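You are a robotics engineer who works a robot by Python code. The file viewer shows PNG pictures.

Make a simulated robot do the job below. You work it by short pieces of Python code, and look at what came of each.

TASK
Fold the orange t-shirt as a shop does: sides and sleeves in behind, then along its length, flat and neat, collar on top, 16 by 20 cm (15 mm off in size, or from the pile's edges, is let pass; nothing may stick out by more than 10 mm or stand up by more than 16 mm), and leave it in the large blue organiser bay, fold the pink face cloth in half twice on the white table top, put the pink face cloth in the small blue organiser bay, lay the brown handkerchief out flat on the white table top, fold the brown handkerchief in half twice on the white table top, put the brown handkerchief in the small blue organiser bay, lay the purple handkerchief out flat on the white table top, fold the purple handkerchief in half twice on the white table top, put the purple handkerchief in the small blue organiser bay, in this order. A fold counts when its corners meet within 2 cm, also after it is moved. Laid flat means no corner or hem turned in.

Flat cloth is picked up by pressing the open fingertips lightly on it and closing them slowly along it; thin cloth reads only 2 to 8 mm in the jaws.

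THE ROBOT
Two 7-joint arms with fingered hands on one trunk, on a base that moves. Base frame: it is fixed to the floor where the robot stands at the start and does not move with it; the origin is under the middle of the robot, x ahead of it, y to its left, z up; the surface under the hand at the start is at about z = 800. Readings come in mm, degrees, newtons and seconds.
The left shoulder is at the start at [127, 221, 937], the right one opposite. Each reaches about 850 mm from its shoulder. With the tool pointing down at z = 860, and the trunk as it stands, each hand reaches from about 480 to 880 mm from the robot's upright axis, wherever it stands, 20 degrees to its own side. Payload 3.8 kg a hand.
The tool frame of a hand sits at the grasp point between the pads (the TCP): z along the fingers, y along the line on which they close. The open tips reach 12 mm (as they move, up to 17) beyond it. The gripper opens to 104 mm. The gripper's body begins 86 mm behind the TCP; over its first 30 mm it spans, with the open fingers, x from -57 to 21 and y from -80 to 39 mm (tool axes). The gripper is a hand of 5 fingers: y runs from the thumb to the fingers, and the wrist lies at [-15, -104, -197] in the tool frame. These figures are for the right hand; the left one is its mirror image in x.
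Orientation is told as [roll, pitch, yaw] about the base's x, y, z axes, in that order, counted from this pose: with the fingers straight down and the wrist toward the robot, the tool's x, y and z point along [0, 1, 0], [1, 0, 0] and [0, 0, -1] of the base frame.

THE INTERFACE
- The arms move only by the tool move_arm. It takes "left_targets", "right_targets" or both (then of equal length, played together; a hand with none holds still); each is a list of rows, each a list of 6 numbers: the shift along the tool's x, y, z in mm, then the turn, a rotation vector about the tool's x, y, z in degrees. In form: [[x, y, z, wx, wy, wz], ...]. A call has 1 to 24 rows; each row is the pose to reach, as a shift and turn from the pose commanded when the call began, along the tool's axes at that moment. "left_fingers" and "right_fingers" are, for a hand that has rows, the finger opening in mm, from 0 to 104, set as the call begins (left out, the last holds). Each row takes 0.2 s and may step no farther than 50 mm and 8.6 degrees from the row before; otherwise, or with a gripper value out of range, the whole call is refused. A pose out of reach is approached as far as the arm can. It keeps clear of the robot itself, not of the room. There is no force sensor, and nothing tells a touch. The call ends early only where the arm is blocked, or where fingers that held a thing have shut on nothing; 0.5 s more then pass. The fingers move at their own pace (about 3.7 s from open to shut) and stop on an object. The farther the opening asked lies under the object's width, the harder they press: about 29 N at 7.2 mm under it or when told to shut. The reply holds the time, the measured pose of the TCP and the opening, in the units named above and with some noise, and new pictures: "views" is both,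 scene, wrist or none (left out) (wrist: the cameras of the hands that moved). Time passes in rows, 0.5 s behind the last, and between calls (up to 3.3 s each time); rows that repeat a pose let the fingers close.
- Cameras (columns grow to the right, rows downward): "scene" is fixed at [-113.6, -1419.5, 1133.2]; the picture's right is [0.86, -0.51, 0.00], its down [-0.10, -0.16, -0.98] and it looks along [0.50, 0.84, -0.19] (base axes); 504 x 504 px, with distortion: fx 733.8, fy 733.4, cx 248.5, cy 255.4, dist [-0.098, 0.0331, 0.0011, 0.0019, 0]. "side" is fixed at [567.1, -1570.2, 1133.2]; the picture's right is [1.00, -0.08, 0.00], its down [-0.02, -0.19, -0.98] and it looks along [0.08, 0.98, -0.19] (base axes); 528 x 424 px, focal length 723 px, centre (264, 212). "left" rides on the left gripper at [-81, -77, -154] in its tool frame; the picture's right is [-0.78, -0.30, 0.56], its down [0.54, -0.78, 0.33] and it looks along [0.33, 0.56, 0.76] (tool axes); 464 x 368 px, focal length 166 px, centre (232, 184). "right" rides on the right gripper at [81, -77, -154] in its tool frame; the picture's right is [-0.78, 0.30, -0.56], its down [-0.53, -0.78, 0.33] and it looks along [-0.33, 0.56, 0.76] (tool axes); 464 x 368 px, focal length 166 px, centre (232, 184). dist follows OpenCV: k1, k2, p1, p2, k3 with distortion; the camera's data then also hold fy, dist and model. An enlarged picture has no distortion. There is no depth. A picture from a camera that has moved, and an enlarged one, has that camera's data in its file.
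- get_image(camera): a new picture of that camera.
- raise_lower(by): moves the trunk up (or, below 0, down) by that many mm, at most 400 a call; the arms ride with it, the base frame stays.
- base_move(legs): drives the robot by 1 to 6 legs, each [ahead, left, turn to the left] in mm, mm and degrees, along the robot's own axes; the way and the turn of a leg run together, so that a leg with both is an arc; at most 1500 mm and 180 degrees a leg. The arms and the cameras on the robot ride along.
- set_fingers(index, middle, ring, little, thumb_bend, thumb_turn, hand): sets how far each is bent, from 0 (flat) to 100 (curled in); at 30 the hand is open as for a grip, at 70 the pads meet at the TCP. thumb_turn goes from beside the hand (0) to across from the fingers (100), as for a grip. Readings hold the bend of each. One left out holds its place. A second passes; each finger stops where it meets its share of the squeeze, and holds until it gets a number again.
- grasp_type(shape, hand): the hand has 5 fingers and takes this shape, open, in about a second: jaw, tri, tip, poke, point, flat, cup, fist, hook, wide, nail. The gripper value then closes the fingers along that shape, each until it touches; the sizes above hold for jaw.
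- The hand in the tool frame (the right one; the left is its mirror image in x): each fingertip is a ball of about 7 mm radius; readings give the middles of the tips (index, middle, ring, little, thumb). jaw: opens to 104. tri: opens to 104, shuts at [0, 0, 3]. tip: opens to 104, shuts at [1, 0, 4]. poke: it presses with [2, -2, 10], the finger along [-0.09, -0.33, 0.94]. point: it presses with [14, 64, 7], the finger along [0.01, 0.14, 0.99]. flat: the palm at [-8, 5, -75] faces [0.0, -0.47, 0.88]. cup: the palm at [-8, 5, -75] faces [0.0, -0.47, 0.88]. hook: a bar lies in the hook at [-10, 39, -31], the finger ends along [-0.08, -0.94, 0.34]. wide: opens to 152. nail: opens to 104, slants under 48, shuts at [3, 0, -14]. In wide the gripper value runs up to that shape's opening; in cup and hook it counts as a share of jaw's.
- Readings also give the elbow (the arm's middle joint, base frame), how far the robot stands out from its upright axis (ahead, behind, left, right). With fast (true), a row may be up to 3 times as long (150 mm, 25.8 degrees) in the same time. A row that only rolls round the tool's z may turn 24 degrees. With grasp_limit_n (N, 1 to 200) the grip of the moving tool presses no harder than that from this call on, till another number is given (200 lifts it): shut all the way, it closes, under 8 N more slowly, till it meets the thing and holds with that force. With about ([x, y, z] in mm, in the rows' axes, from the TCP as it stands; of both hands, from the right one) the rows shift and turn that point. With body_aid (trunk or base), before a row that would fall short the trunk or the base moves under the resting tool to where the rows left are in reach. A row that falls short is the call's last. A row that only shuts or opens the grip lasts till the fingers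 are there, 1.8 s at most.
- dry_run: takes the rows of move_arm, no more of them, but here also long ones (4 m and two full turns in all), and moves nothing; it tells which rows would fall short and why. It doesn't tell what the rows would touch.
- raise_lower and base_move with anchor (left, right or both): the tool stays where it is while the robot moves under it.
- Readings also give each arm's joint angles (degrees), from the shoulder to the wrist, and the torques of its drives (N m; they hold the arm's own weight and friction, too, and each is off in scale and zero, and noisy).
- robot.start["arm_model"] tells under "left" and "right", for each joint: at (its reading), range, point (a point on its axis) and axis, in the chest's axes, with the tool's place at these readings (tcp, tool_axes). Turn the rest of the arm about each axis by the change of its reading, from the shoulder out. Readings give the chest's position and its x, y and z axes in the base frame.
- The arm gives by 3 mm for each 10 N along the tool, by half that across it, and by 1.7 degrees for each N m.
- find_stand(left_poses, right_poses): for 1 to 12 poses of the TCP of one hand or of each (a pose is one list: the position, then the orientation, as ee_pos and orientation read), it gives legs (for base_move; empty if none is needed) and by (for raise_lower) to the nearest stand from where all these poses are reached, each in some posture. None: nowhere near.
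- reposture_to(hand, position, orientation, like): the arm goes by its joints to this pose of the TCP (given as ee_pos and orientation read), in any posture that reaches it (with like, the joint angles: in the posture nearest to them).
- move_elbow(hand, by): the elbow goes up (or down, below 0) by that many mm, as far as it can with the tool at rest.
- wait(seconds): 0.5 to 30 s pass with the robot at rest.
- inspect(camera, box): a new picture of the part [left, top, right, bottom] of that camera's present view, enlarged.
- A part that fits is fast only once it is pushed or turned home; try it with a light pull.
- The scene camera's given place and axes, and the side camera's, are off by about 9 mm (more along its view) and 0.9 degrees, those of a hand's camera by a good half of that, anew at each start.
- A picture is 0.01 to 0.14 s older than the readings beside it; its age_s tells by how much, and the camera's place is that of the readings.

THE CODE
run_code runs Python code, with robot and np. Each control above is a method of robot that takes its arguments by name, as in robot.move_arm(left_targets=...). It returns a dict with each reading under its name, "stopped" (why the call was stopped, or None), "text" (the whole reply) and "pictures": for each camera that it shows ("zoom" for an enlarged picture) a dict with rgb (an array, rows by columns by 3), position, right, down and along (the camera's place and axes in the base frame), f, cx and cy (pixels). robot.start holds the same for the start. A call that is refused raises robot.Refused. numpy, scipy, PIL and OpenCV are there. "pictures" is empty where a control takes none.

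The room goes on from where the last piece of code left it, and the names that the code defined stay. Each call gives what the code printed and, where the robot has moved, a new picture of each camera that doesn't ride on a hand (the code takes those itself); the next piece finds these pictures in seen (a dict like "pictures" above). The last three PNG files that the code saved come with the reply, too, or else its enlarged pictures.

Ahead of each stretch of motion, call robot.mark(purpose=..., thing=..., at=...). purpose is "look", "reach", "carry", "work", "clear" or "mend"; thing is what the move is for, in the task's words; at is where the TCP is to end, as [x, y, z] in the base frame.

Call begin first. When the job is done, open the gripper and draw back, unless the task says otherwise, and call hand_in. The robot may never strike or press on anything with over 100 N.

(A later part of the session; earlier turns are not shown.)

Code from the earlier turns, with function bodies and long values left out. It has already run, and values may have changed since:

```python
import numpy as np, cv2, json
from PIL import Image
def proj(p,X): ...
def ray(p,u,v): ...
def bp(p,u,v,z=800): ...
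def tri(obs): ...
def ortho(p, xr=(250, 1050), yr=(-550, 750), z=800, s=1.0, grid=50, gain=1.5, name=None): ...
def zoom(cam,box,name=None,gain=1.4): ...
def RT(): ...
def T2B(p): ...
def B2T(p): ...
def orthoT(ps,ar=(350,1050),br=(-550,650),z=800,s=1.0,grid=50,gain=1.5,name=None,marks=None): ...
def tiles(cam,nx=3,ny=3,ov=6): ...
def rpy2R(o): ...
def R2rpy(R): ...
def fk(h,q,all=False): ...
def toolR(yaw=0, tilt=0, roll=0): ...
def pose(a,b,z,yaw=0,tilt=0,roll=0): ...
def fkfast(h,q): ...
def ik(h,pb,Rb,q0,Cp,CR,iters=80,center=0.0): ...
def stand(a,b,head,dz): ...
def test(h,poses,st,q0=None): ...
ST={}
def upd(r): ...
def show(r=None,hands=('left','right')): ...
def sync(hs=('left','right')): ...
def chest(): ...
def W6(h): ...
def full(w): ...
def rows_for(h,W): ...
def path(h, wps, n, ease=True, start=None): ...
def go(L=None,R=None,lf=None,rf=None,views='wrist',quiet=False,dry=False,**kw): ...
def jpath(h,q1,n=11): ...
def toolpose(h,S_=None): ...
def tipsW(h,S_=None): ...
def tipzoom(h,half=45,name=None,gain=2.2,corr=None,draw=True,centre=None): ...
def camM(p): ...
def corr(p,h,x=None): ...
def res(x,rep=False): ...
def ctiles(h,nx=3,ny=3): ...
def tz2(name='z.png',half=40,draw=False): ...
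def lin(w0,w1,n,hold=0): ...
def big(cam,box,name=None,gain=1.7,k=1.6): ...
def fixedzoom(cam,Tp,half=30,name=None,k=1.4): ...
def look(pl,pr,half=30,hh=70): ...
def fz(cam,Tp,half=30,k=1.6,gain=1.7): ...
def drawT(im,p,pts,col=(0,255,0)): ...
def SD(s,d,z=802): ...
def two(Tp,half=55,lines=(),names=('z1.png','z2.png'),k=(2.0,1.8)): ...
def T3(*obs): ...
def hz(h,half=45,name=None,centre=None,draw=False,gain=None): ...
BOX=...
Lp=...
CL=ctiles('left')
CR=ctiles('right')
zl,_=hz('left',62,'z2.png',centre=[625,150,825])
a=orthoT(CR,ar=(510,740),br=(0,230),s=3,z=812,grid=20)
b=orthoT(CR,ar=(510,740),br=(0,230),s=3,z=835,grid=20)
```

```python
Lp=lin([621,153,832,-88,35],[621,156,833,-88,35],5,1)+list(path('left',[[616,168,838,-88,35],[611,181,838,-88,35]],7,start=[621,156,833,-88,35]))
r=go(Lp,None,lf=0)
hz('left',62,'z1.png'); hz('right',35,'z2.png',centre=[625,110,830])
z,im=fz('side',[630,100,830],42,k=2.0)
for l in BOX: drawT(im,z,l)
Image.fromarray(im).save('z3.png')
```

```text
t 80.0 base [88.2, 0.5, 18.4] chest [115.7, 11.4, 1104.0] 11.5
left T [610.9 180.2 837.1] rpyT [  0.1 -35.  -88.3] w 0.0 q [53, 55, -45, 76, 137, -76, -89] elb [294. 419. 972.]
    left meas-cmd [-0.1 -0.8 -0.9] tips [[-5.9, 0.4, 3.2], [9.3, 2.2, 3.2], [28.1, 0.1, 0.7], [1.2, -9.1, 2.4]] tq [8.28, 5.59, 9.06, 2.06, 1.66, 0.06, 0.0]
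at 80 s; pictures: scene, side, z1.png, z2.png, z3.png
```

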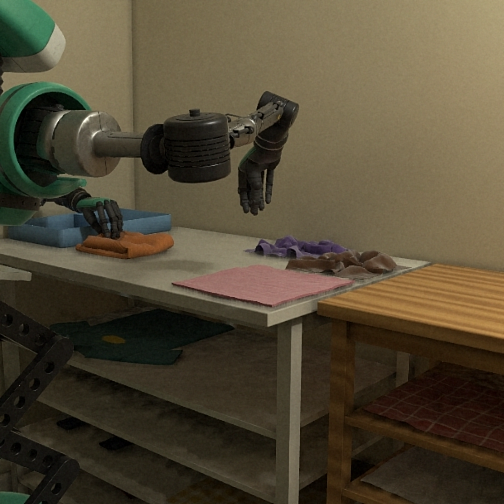

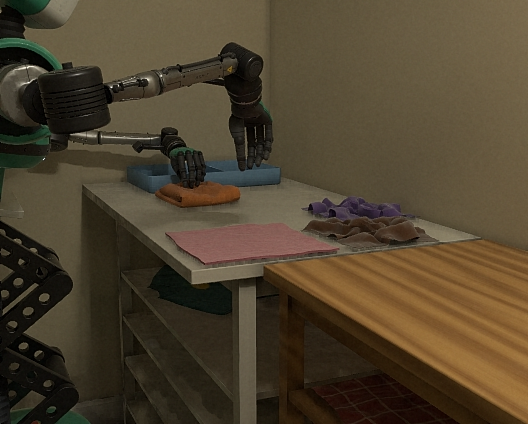

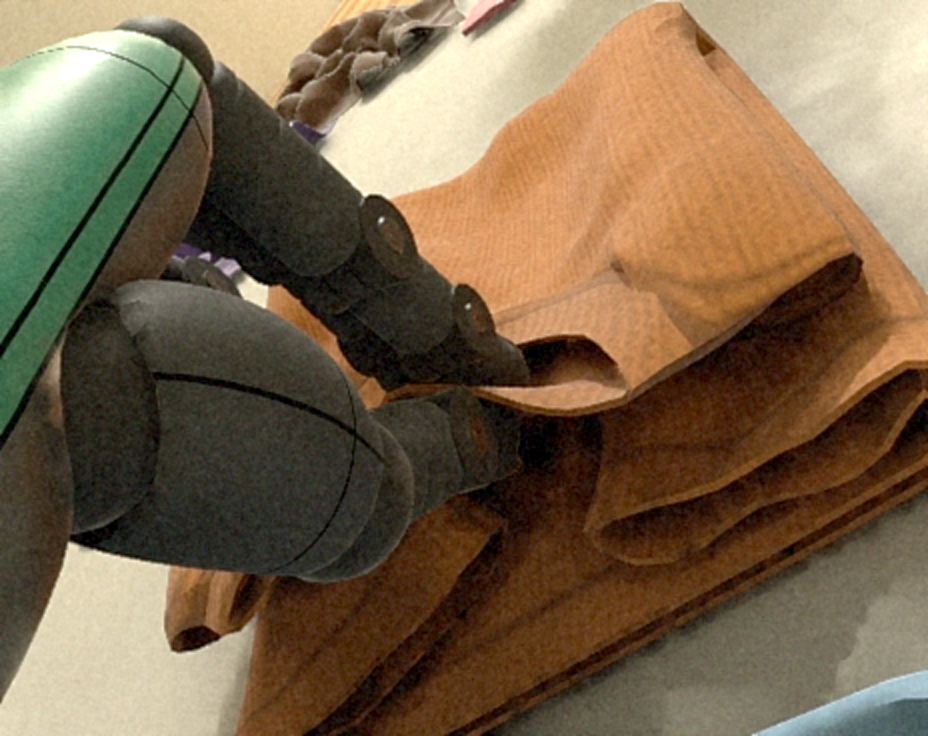

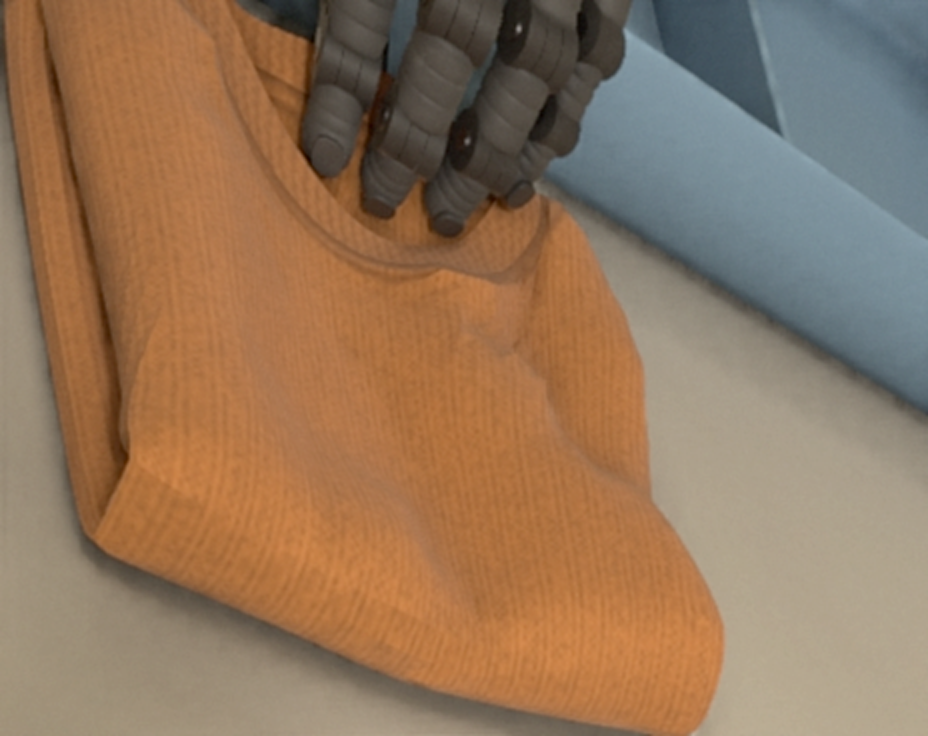

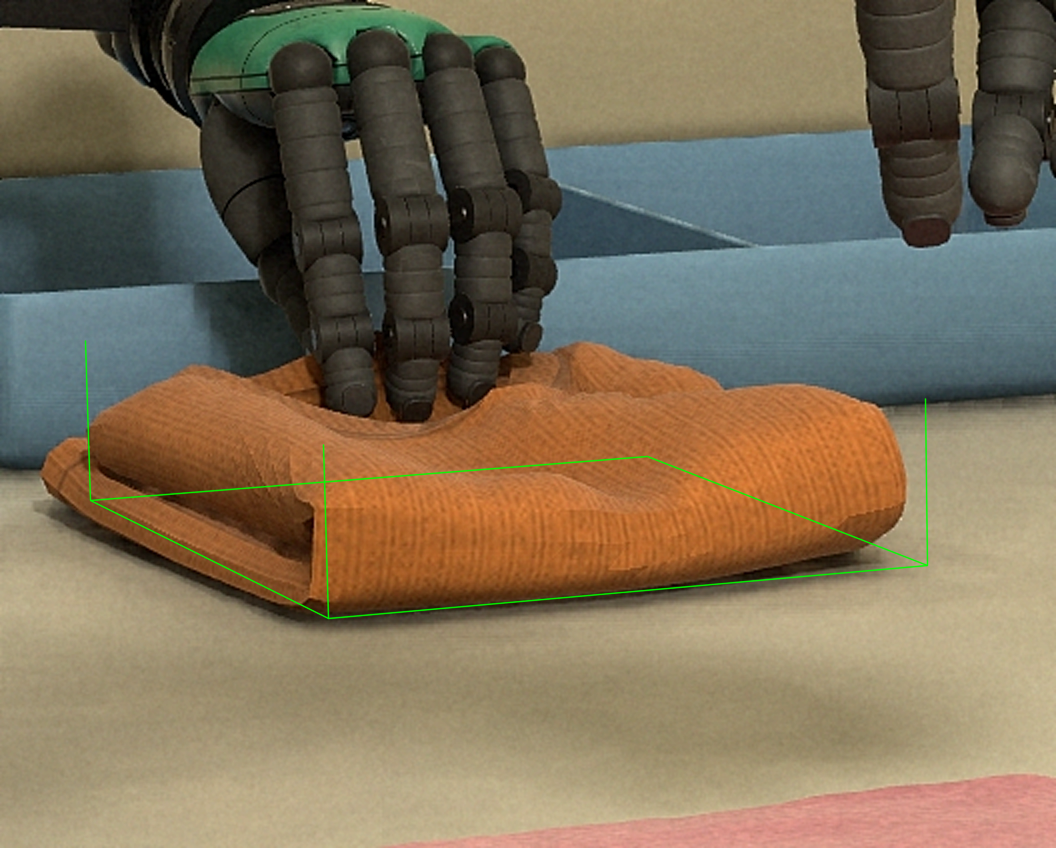

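```python
CL=ctiles('left'); CR=ctiles('right')
a=orthoT(CL,ar=(510,740),br=(20,250),s=3,z=804,grid=20,gain=2); b=orthoT(CL,ar=(510,740),br=(20,250),s=3,z=832,grid=20,gain=2)
Image.fromarray(np.hstack([a,b])).save('z1.png')
a=orthoT(CR,ar=(510,740),br=(0,230),s=3,z=808,grid=20); b=orthoT(CR,ar=(510,740),br=(0,230),s=3,z=830,grid=20)
Image.fromarray(np.hstack([a,b])).save('z2.png')
z,im=fz('scene',[620,120,825],46,k=2.0)
for l in BOX: drawT(im,z,l)
Image.fromarray(im).save('z3.png'); print(B2T(CL[0]['position']))
```

```text
[525.58188501 327.76706682 920.74710835]
at 80 s; pictures: z1.png, z2.png, z3.png
```

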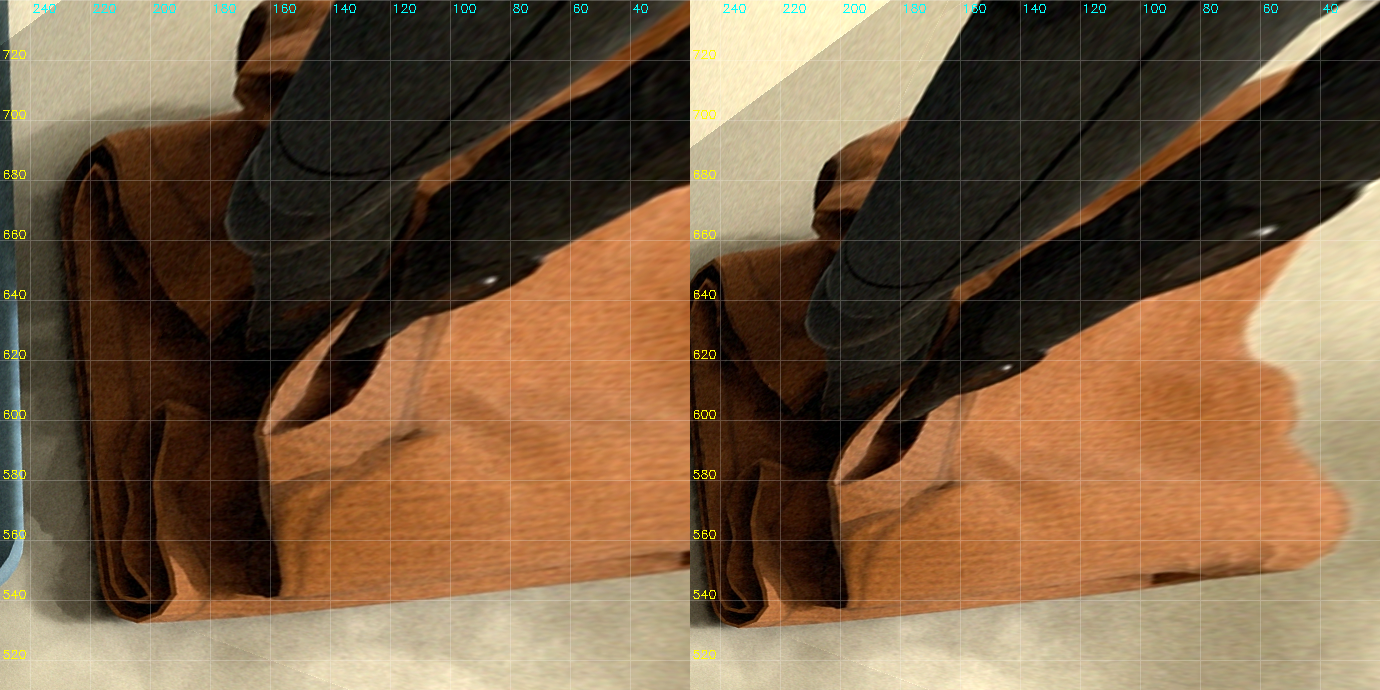

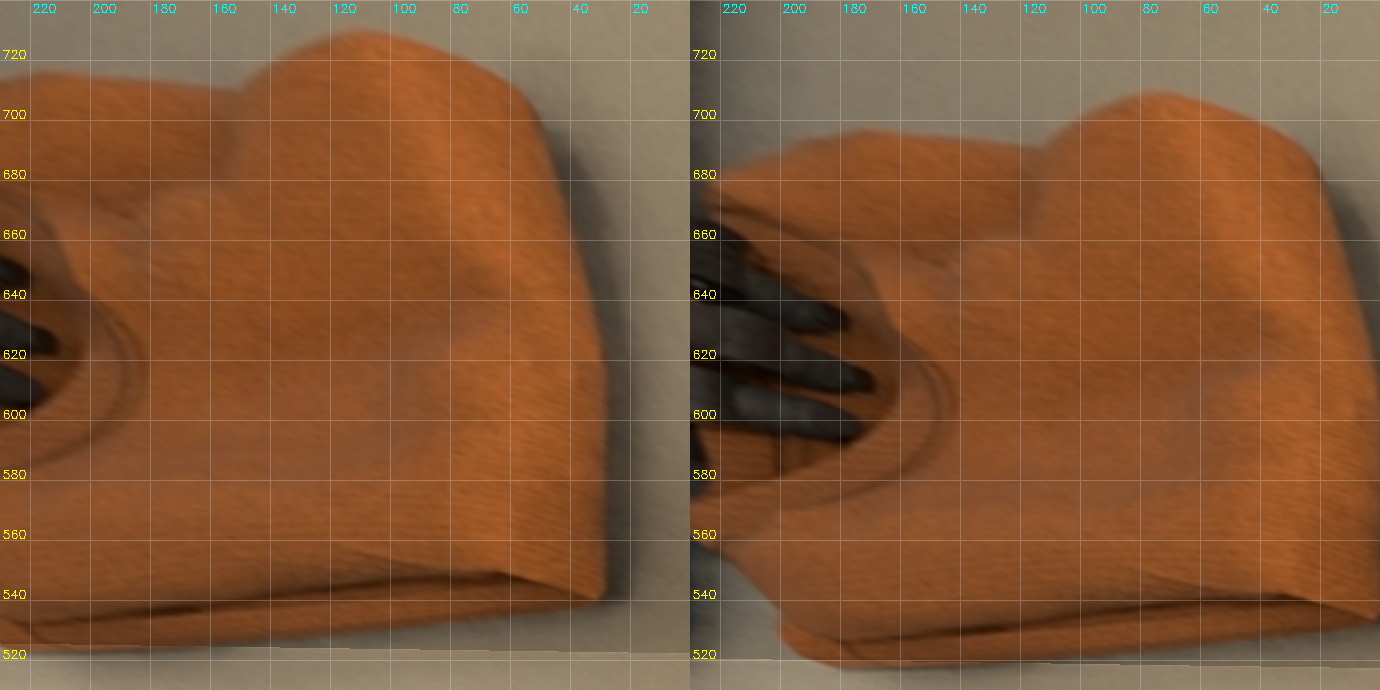

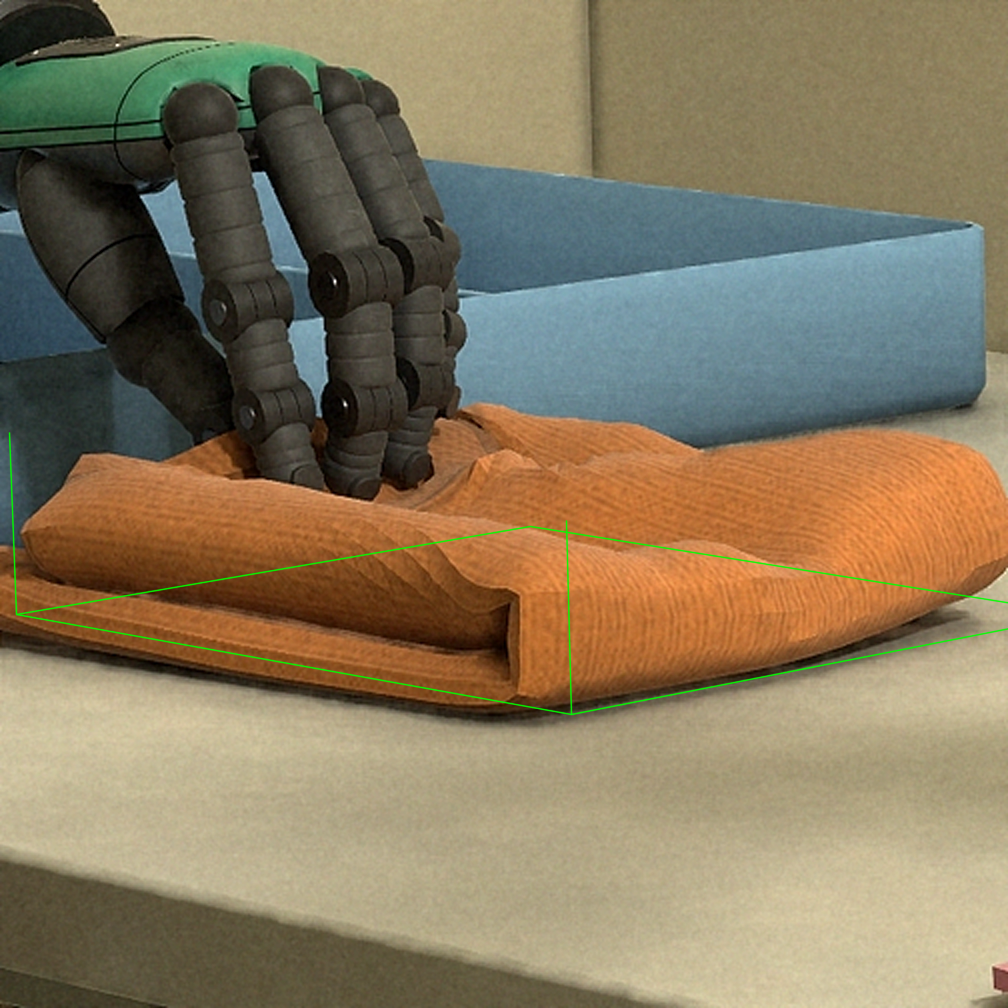

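```python
r=go(lin([611,181,838,-88,35],[611,173,833,-88,35],3),None,views=None,quiet=True)
robot.mark(purpose='clear',thing='orange t-shirt',at=list(T2B([612,205,900])))
Lp=[[611,173,834,-88,35],[611,174,835,-88,35],[611,177,836,-88,35]]+list(path('left',[[611,200,841,-88,32],[612,216,862,-88,22],[614,205,915,-88,5]],9,start=[611,177,836,-88,35]))
r=go(Lp,None,lf=22)
def pileviews(ctr=(620,120),zs=(806,832),hand='left',ar=(505,735),br=(10,240)):
    C_=ctiles(hand); g=2 if hand=='left' else 1.5
    Image.fromarray(np.hstack([orthoT(C_,ar=ar,br=br,s=3,z=z,grid=20,gain=g) for z in zs])).save('z1.png'); print(B2T(C_[0]['position']))
    a=fz('side',[ctr[0],ctr[1],825],40,k=1.5)[1]; b=fz('scene',[ctr[0],ctr[1],825],52,k=1.5)[1]
    Image.fromarray(np.hstack([a,b[60:60+a.shape[0]]])).save('z2.png')
    return C_
CL=pileviews()
CR=ctiles('right')
a=orthoT(CR,ar=(510,740),br=(0,230),s=3,z=810,grid=20); b=orthoT(CR,ar=(510,740),br=(0,230),s=3,z=830,grid=20)
Image.fromarray(np.hstack([a,b])).save('z3.png')
```

```text
t 83.8 base [88.2, 0.5, 18.4] chest [115.9, 11.3, 1103.7] 11.5
left T [614.7 204.9 915. ] rpyT [  0.1  -4.8 -87.8] w 23.5 q [75, 58, -52, 88, 112, -84, -62] elb [ 319.  429. 1033.]
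    left meas-cmd [ 0.7 -0.1  0. ] tips [[-7.0, 18.8, 4.4], [11.2, 19.5, 2.9], [28.0, 17.9, 0.0], [-0.5, -18.6, 3.4]] tq [9.08, 3.15, 9.48, 1.02, 0.95, 0.31, 0.04]
[ 530.52510617  289.26189659 1062.65266467]
at 84 s; pictures: scene, side, z1.png, z2.png, z3.png
```

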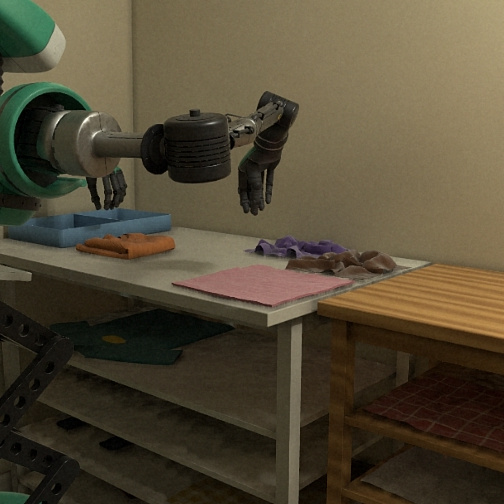

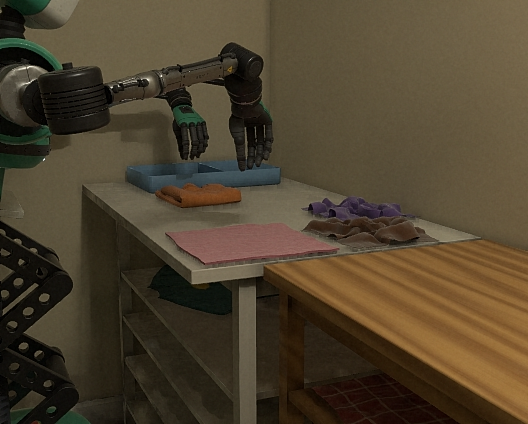

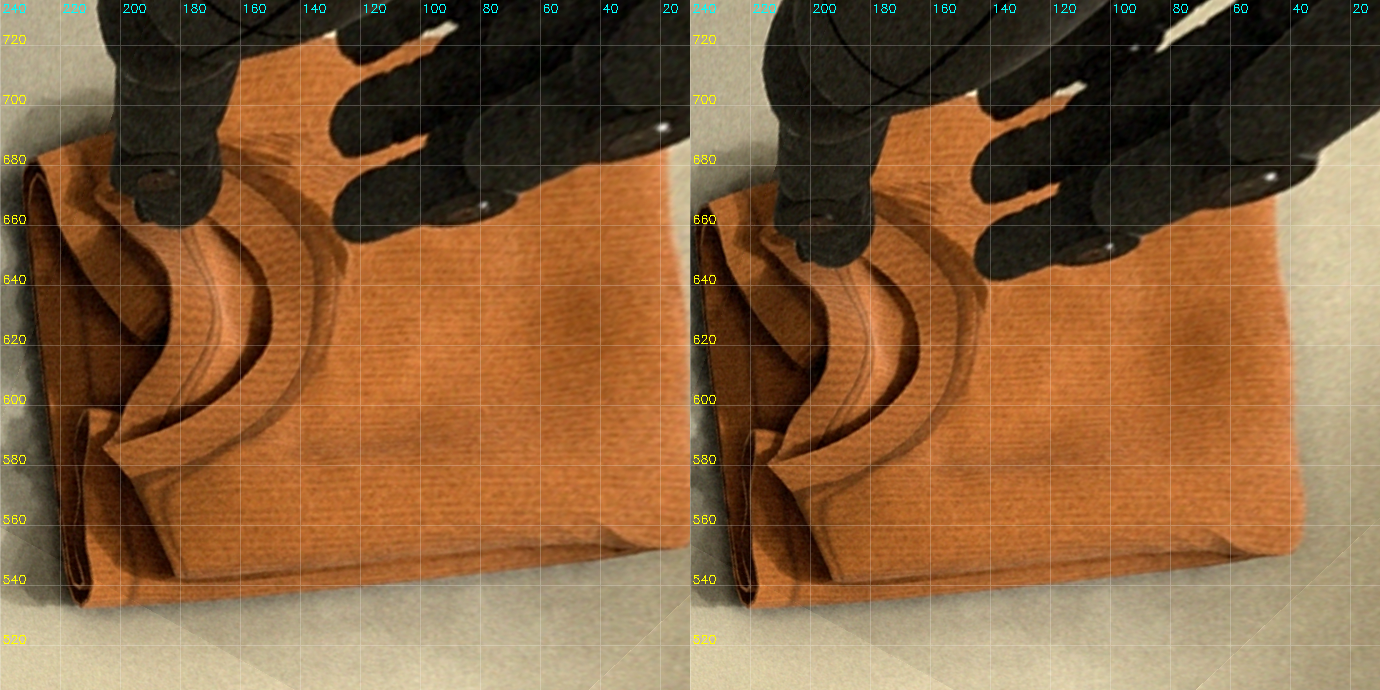

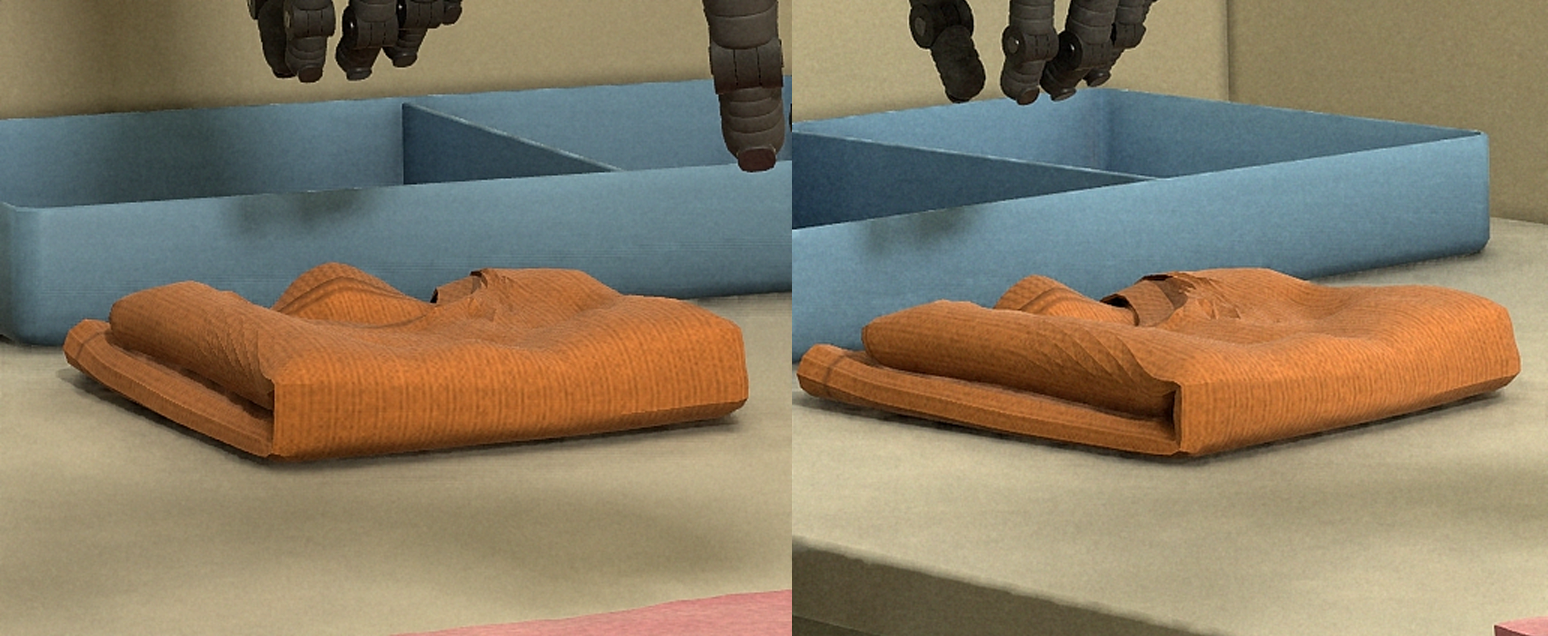

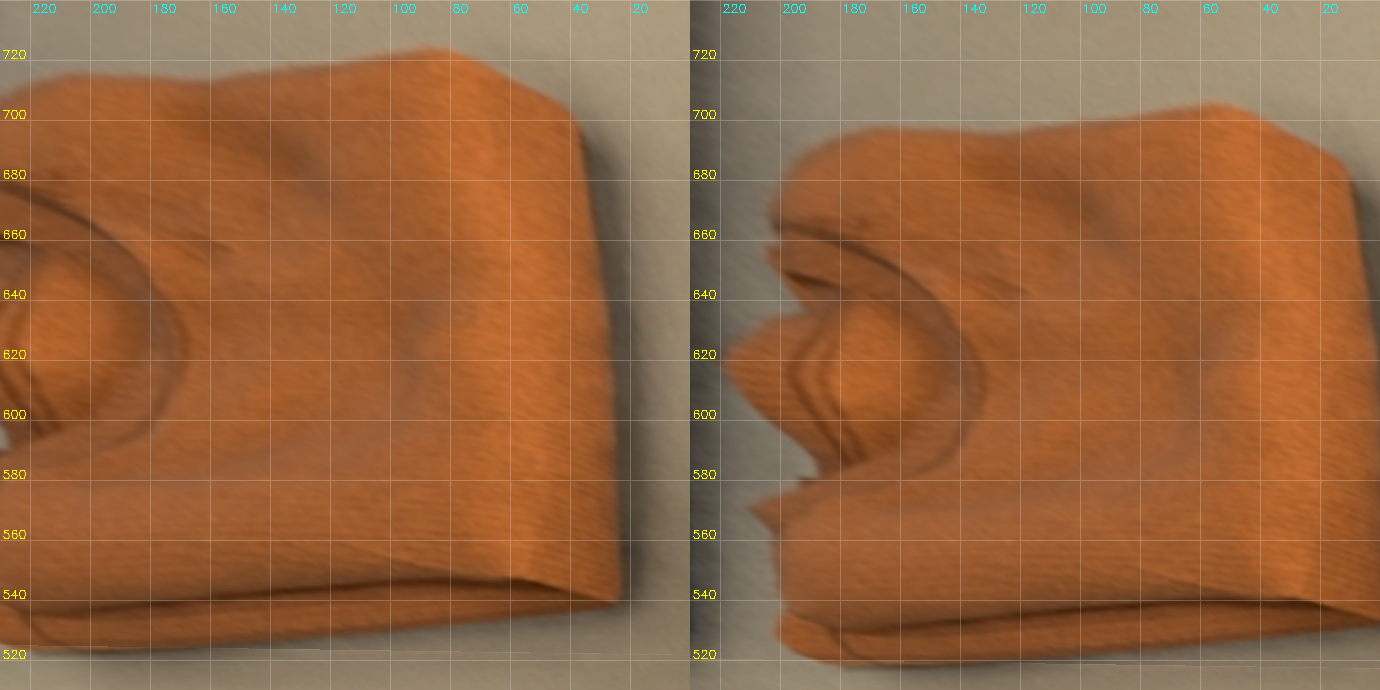

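```python
robot.mark(purpose='reach',thing='orange t-shirt',at=list(T2B([629.5,43.5,818])))
Lp=path('left',[[624,80,895,-86,-6],[629.5,43.5,850,-85,-9],[629.5,43.5,820,-85,-9]],13)
r=go(Lp,None,lf=40)
hz('left',55,'z1.png'); hz('right',25,'z2.png',centre=[625,45,820])
Image.fromarray(fz('scene',[625,50,820],32,k=1.7)[1]).save('z3.png')
```

```text
t 86.8 base [88.2, 0.5, 18.4] chest [115.5, 11.3, 1104.6] 11.5
left T [629.8  43.4 819.9] rpyT [  0.1   8.9 -84.9] w 40.3 q [78, 35, -68, 86, 88, -74, -40] elb [ 394.  336. 1006.]
    left meas-cmd [ 0.3 -0.1 -0.1] tips [[-6.1, 26.4, 4.0], [10.4, 27.0, 3.7], [28.0, 26.7, 1.4], [-0.2, -27.5, 2.9]] tq [10.33, 0.5, 9.38, 1.79, 0.54, 0.37, 0.01]
at 87 s; pictures: scene, side, z1.png, z2.png, z3.png
```

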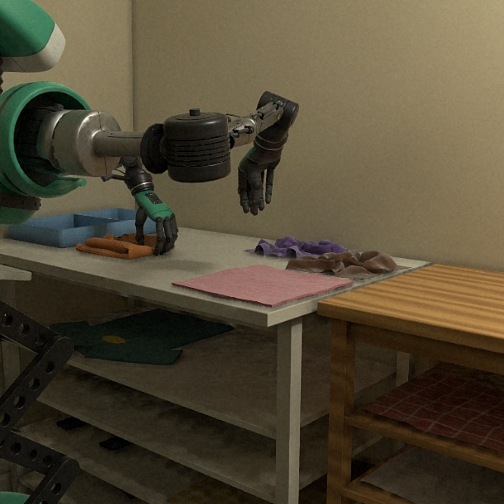

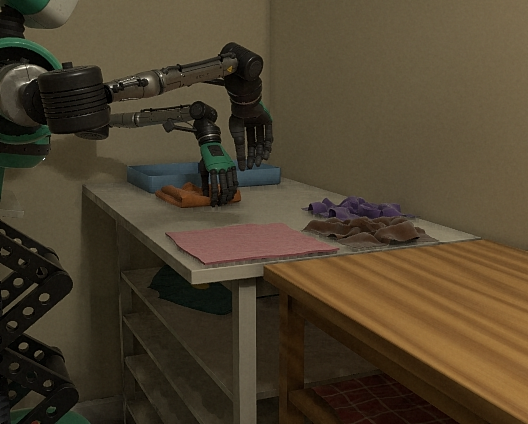

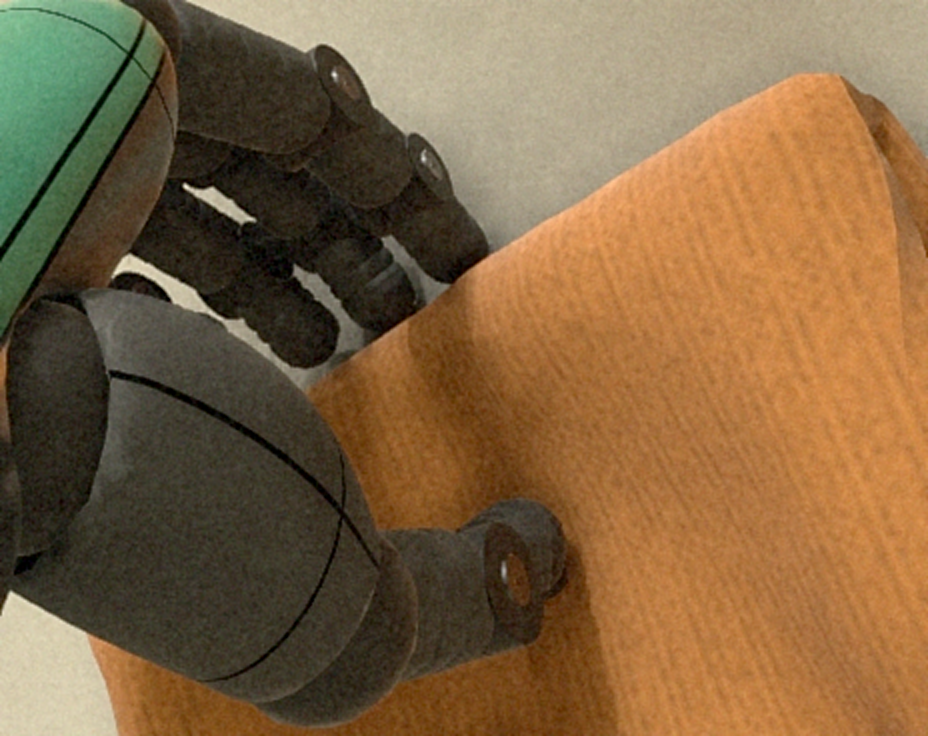

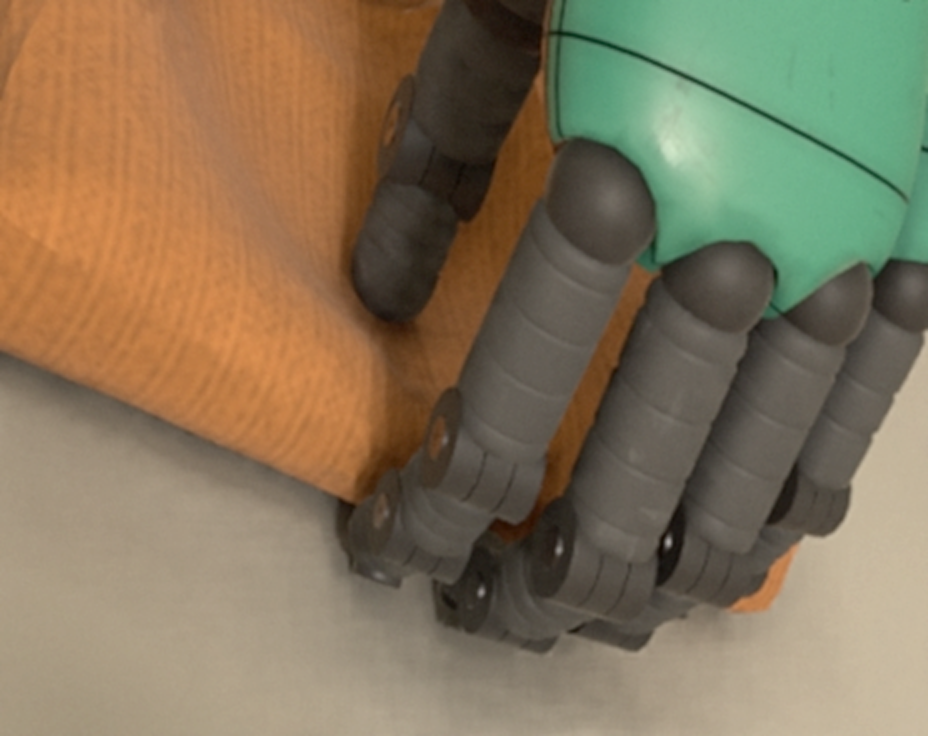

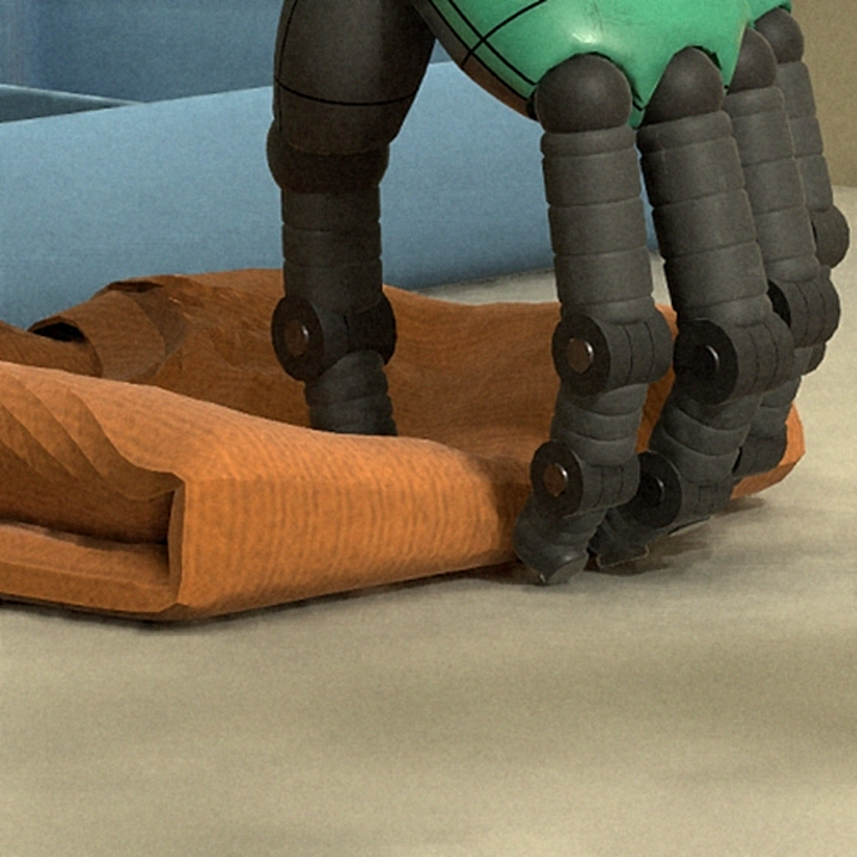

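```python
r=go([[629.5,43.5,816.5,-85,-9]],None,views=None)
Lp=lin([629.5,43.5,816.5,-85,-9],[628.6,53.5,816.3,-85,-14.5],4)+lin([628.6,53.5,816.3,-85,-14.5],[627.8,62.5,817.8,-85,-22],4,2)
r=go(Lp,None,lf=0)
hz('left',55,'z1.png'); hz('right',28,'z2.png',centre=[625,55,820])
Image.fromarray(fz('scene',[625,60,820],36,k=1.7)[1]).save('z3.png')
```

```text
t 87.5 base [88.2, 0.5, 18.4] chest [115.1, 10.9, 1105.0] 11.4
left T [629.7  42.8 818.8] rpyT [  0.2   8.7 -84.9] w 38.7 q [78, 35, -68, 86, 88, -74, -40] elb [ 393.  337. 1005.]
    left meas-cmd [ 0.2 -0.7  2.3] tips [[-6.1, 26.4, 4.0], [10.4, 27.0, 3.7], [28.0, 26.7, 1.4], [-0.6, -27.8, 4.2]] tq [8.84, 1.01, 7.49, 1.26, 0.03, 0.14, -0.03]
t 90.0 base [88.2, 0.5, 18.4] chest [115.2, 11.2, 1104.9] 11.4
left T [628.   63.1 818.7] rpyT [ -0.1  21.8 -84.8] w 0.0 q [83, 31, -73, 84, 82, -83, -35] elb [ 407.  320. 1021.]
    left meas-cmd [0.2 0.6 0.9] tips [[-8.3, 5.1, 3.6], [12.9, 2.4, 5.8], [27.2, 0.4, -0.1], [0.2, -10.8, 4.5]] tq [9.94, 0.18, 8.05, 1.21, 0.4, 0.29, 0.04]
at 90 s; pictures: scene, side, z1.png, z2.png, z3.png
```

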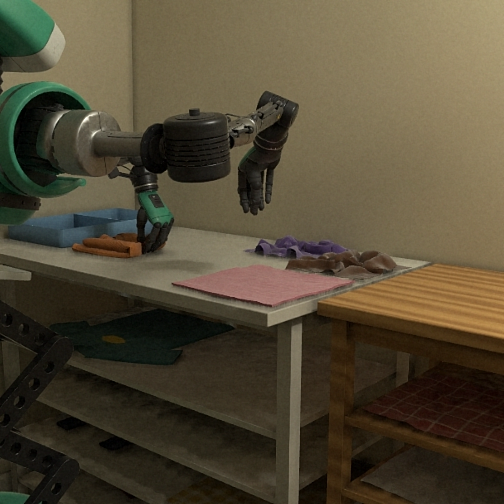

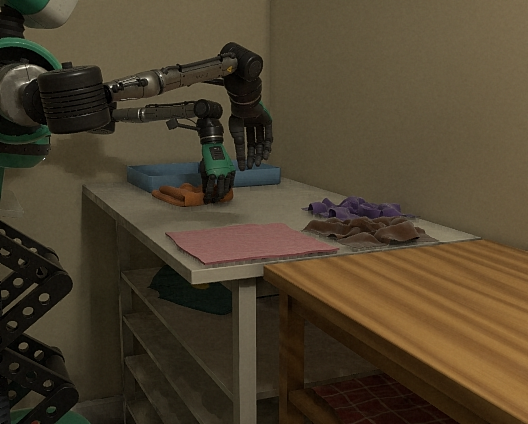

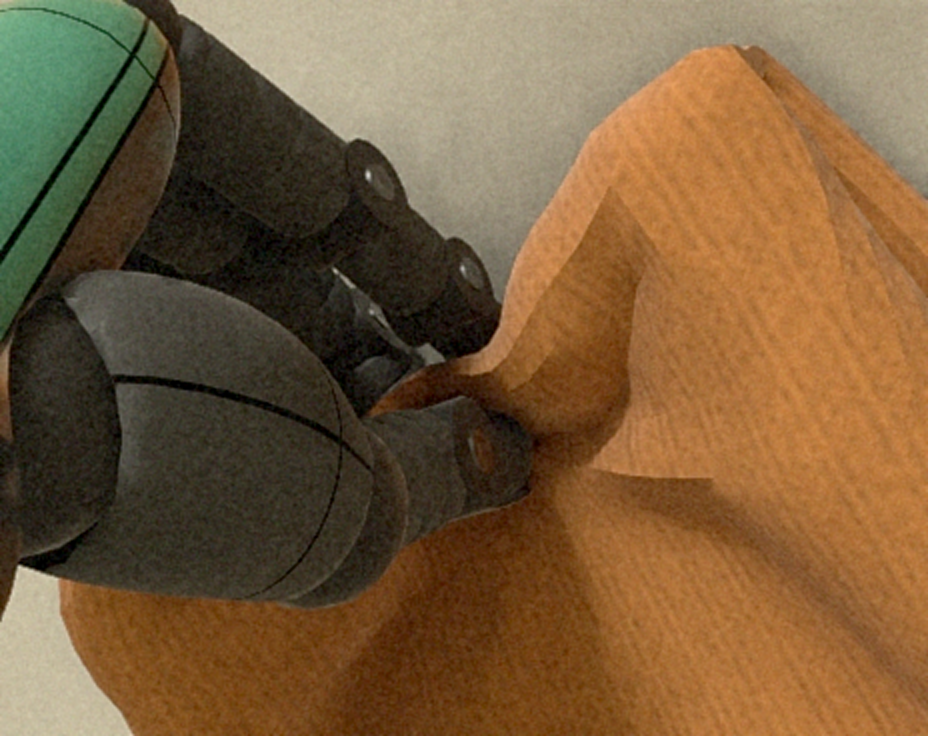

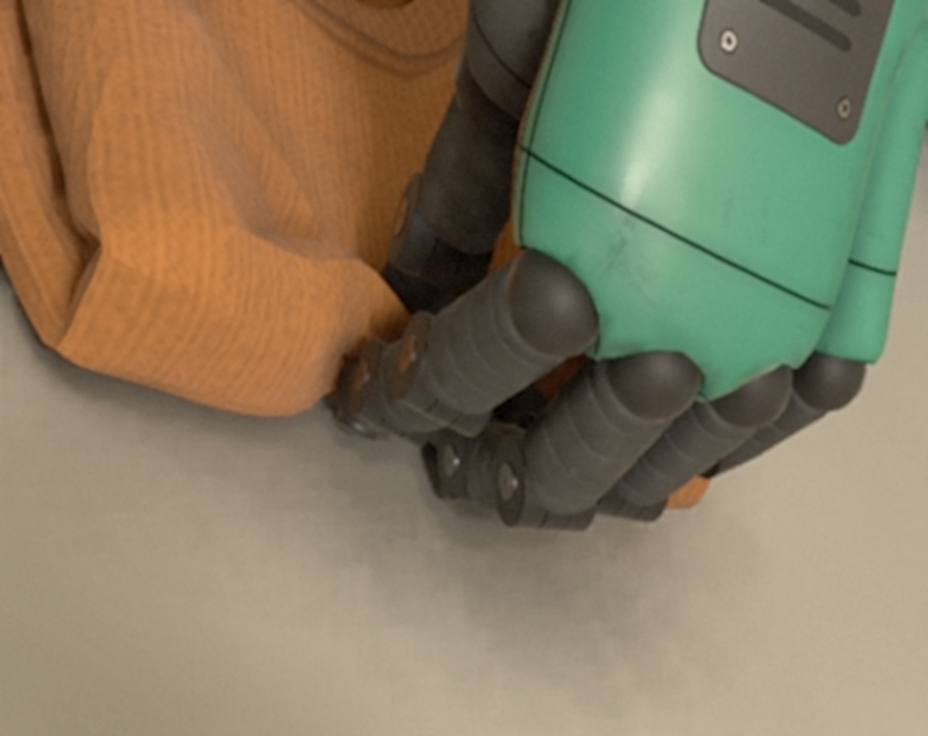

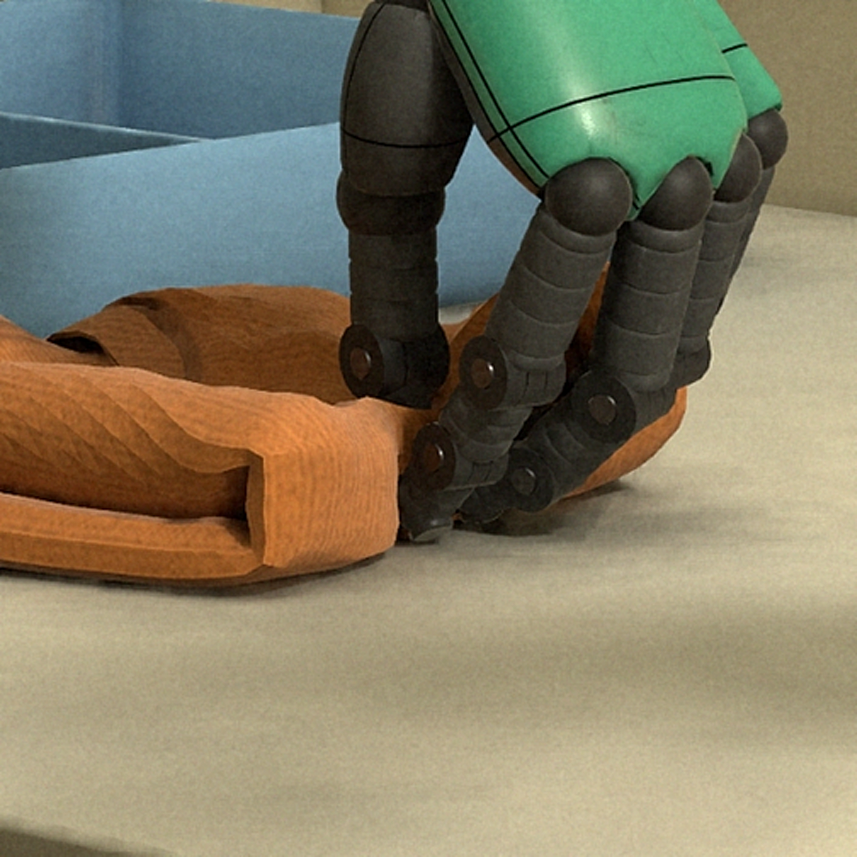

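```python
robot.mark(purpose='carry',thing='orange t-shirt',at=list(T2B([646,350,825])))
r=go(path('left',[[627.5,66,850,-85,-28],[626.5,80,885,-85,-35]],7),None)
hz('left',100,'z1.png'); hz('right',40,'z2.png',centre=[625,100,850])
Image.fromarray(fz('scene',[625,130,850],50,k=1.8)[1]).save('z3.png')
```

```text
t 92.0 base [88.2, 0.5, 18.4] chest [115.9, 11.5, 1103.7] 11.6
left T [626.1  80.  884.8] rpyT [ -0.2  35.1 -84.9] w 0.0 q [93, 27, -76, 81, 82, -97, -31] elb [ 427.  297. 1063.]
    left meas-cmd [-0.4  0.  -0.2] tips [[-5.6, 5.8, 5.1], [12.9, 2.4, 5.8], [27.2, 0.4, -0.1], [0.5, -10.8, 3.9]] tq [11.56, -0.59, 9.52, 0.4, 0.14, -0.03, -0.03]
at 93 s; pictures: scene, side, z1.png, z2.png, z3.png
```

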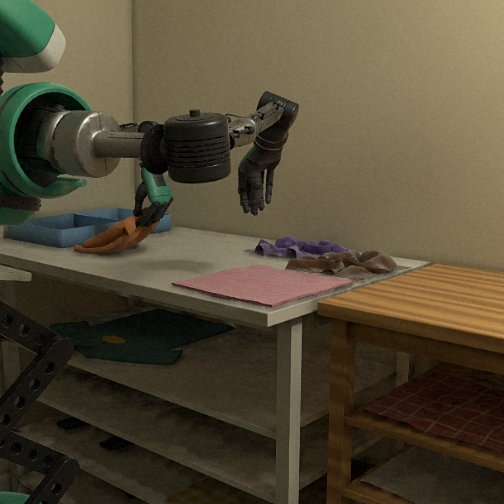

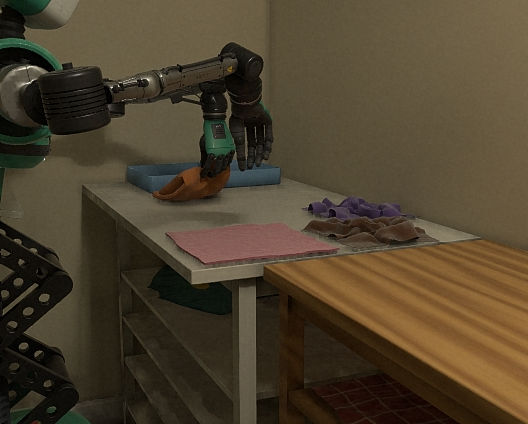

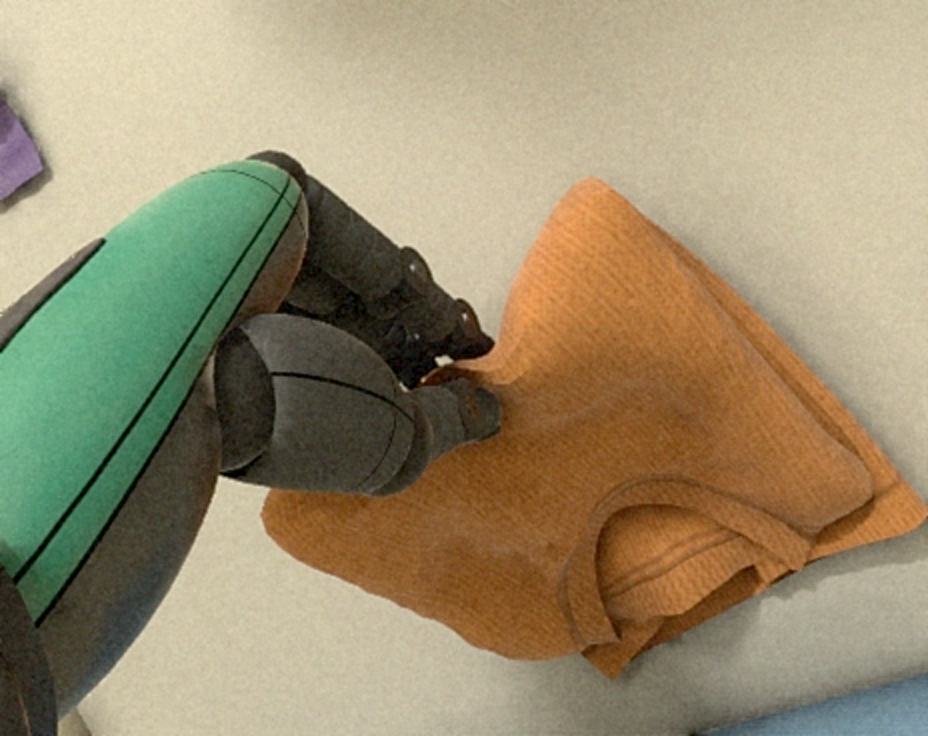

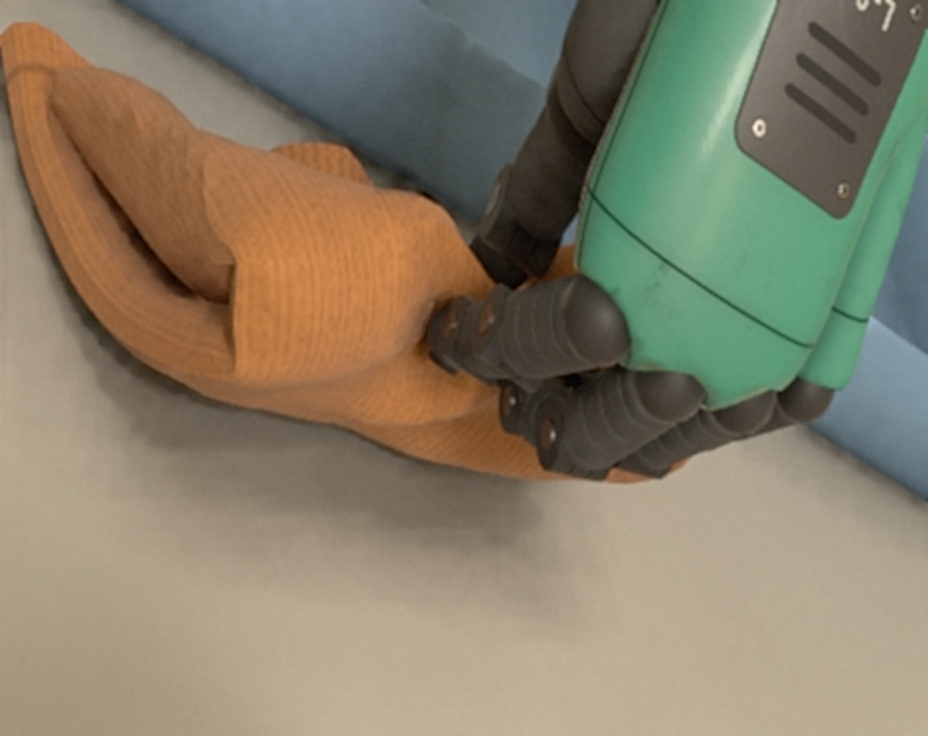

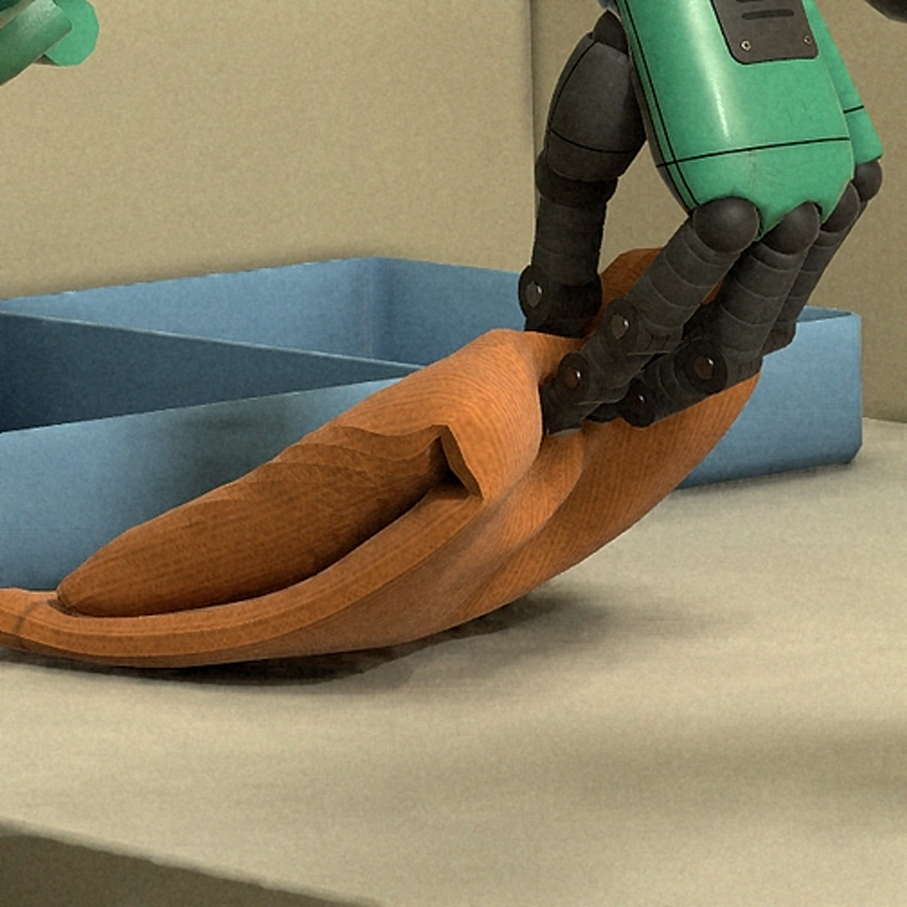

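```python
Lp=path('left',[[625,115,940,-85,-35],[627,170,1000,-86,-30],[632,225,1050,-87,-25]],12)
go(Lp,None,dry=True)
test('left',[pose(*w) for w in [[627,170,1000,-86,-30],[632,225,1050,-87,-25],[646,450,1045,-88,-25],[646,470,975,-88,-35],[646,400,900,-88,-30],[646,350,825,-88,-10]]],chest(),q0=ST['left_joint angles'])
```

```text
every row is in reach
left fingertips at the last pose, as now bent (base frame): [[520.0, 413.0, 1043.0], [537.0, 423.0, 1044.0], [549.0, 429.0, 1050.0], [567.0, 428.0, 1060.0], [521.0, 429.0, 1051.0]]
l [ 627.  170. 1000.] err 0 0 [ 101.   38.  -68.   82.   92. -106.  -41.] elbow [ 400.  352. 1105.]
l [ 632.  225. 1050.] err 0 0 [ 105.   43.  -64.   76.   96. -110.  -50.] elbow [ 386.  371. 1122.]
l [ 646.  450. 1045.] err 0 0 [ 114.   49.  -75.   43.   90. -113.  -90.] elbow [ 361.  395. 1149.]
l [646. 470. 975.] err 0 0 [ 106.   55.  -78.   56.   86. -104.  -87.] elbow [ 343.  417. 1118.]
l [646. 400. 900.] err 0 0 [ 96.  58. -77.  69.  91. -95. -77.] elbow [ 336.  424. 1087.]
l [646. 350. 825.] err 0 0 [ 85.  58. -73.  65. 108. -85. -84.] elbow [ 330.  424. 1052.]
at 97 s; pictures: scene, side
```

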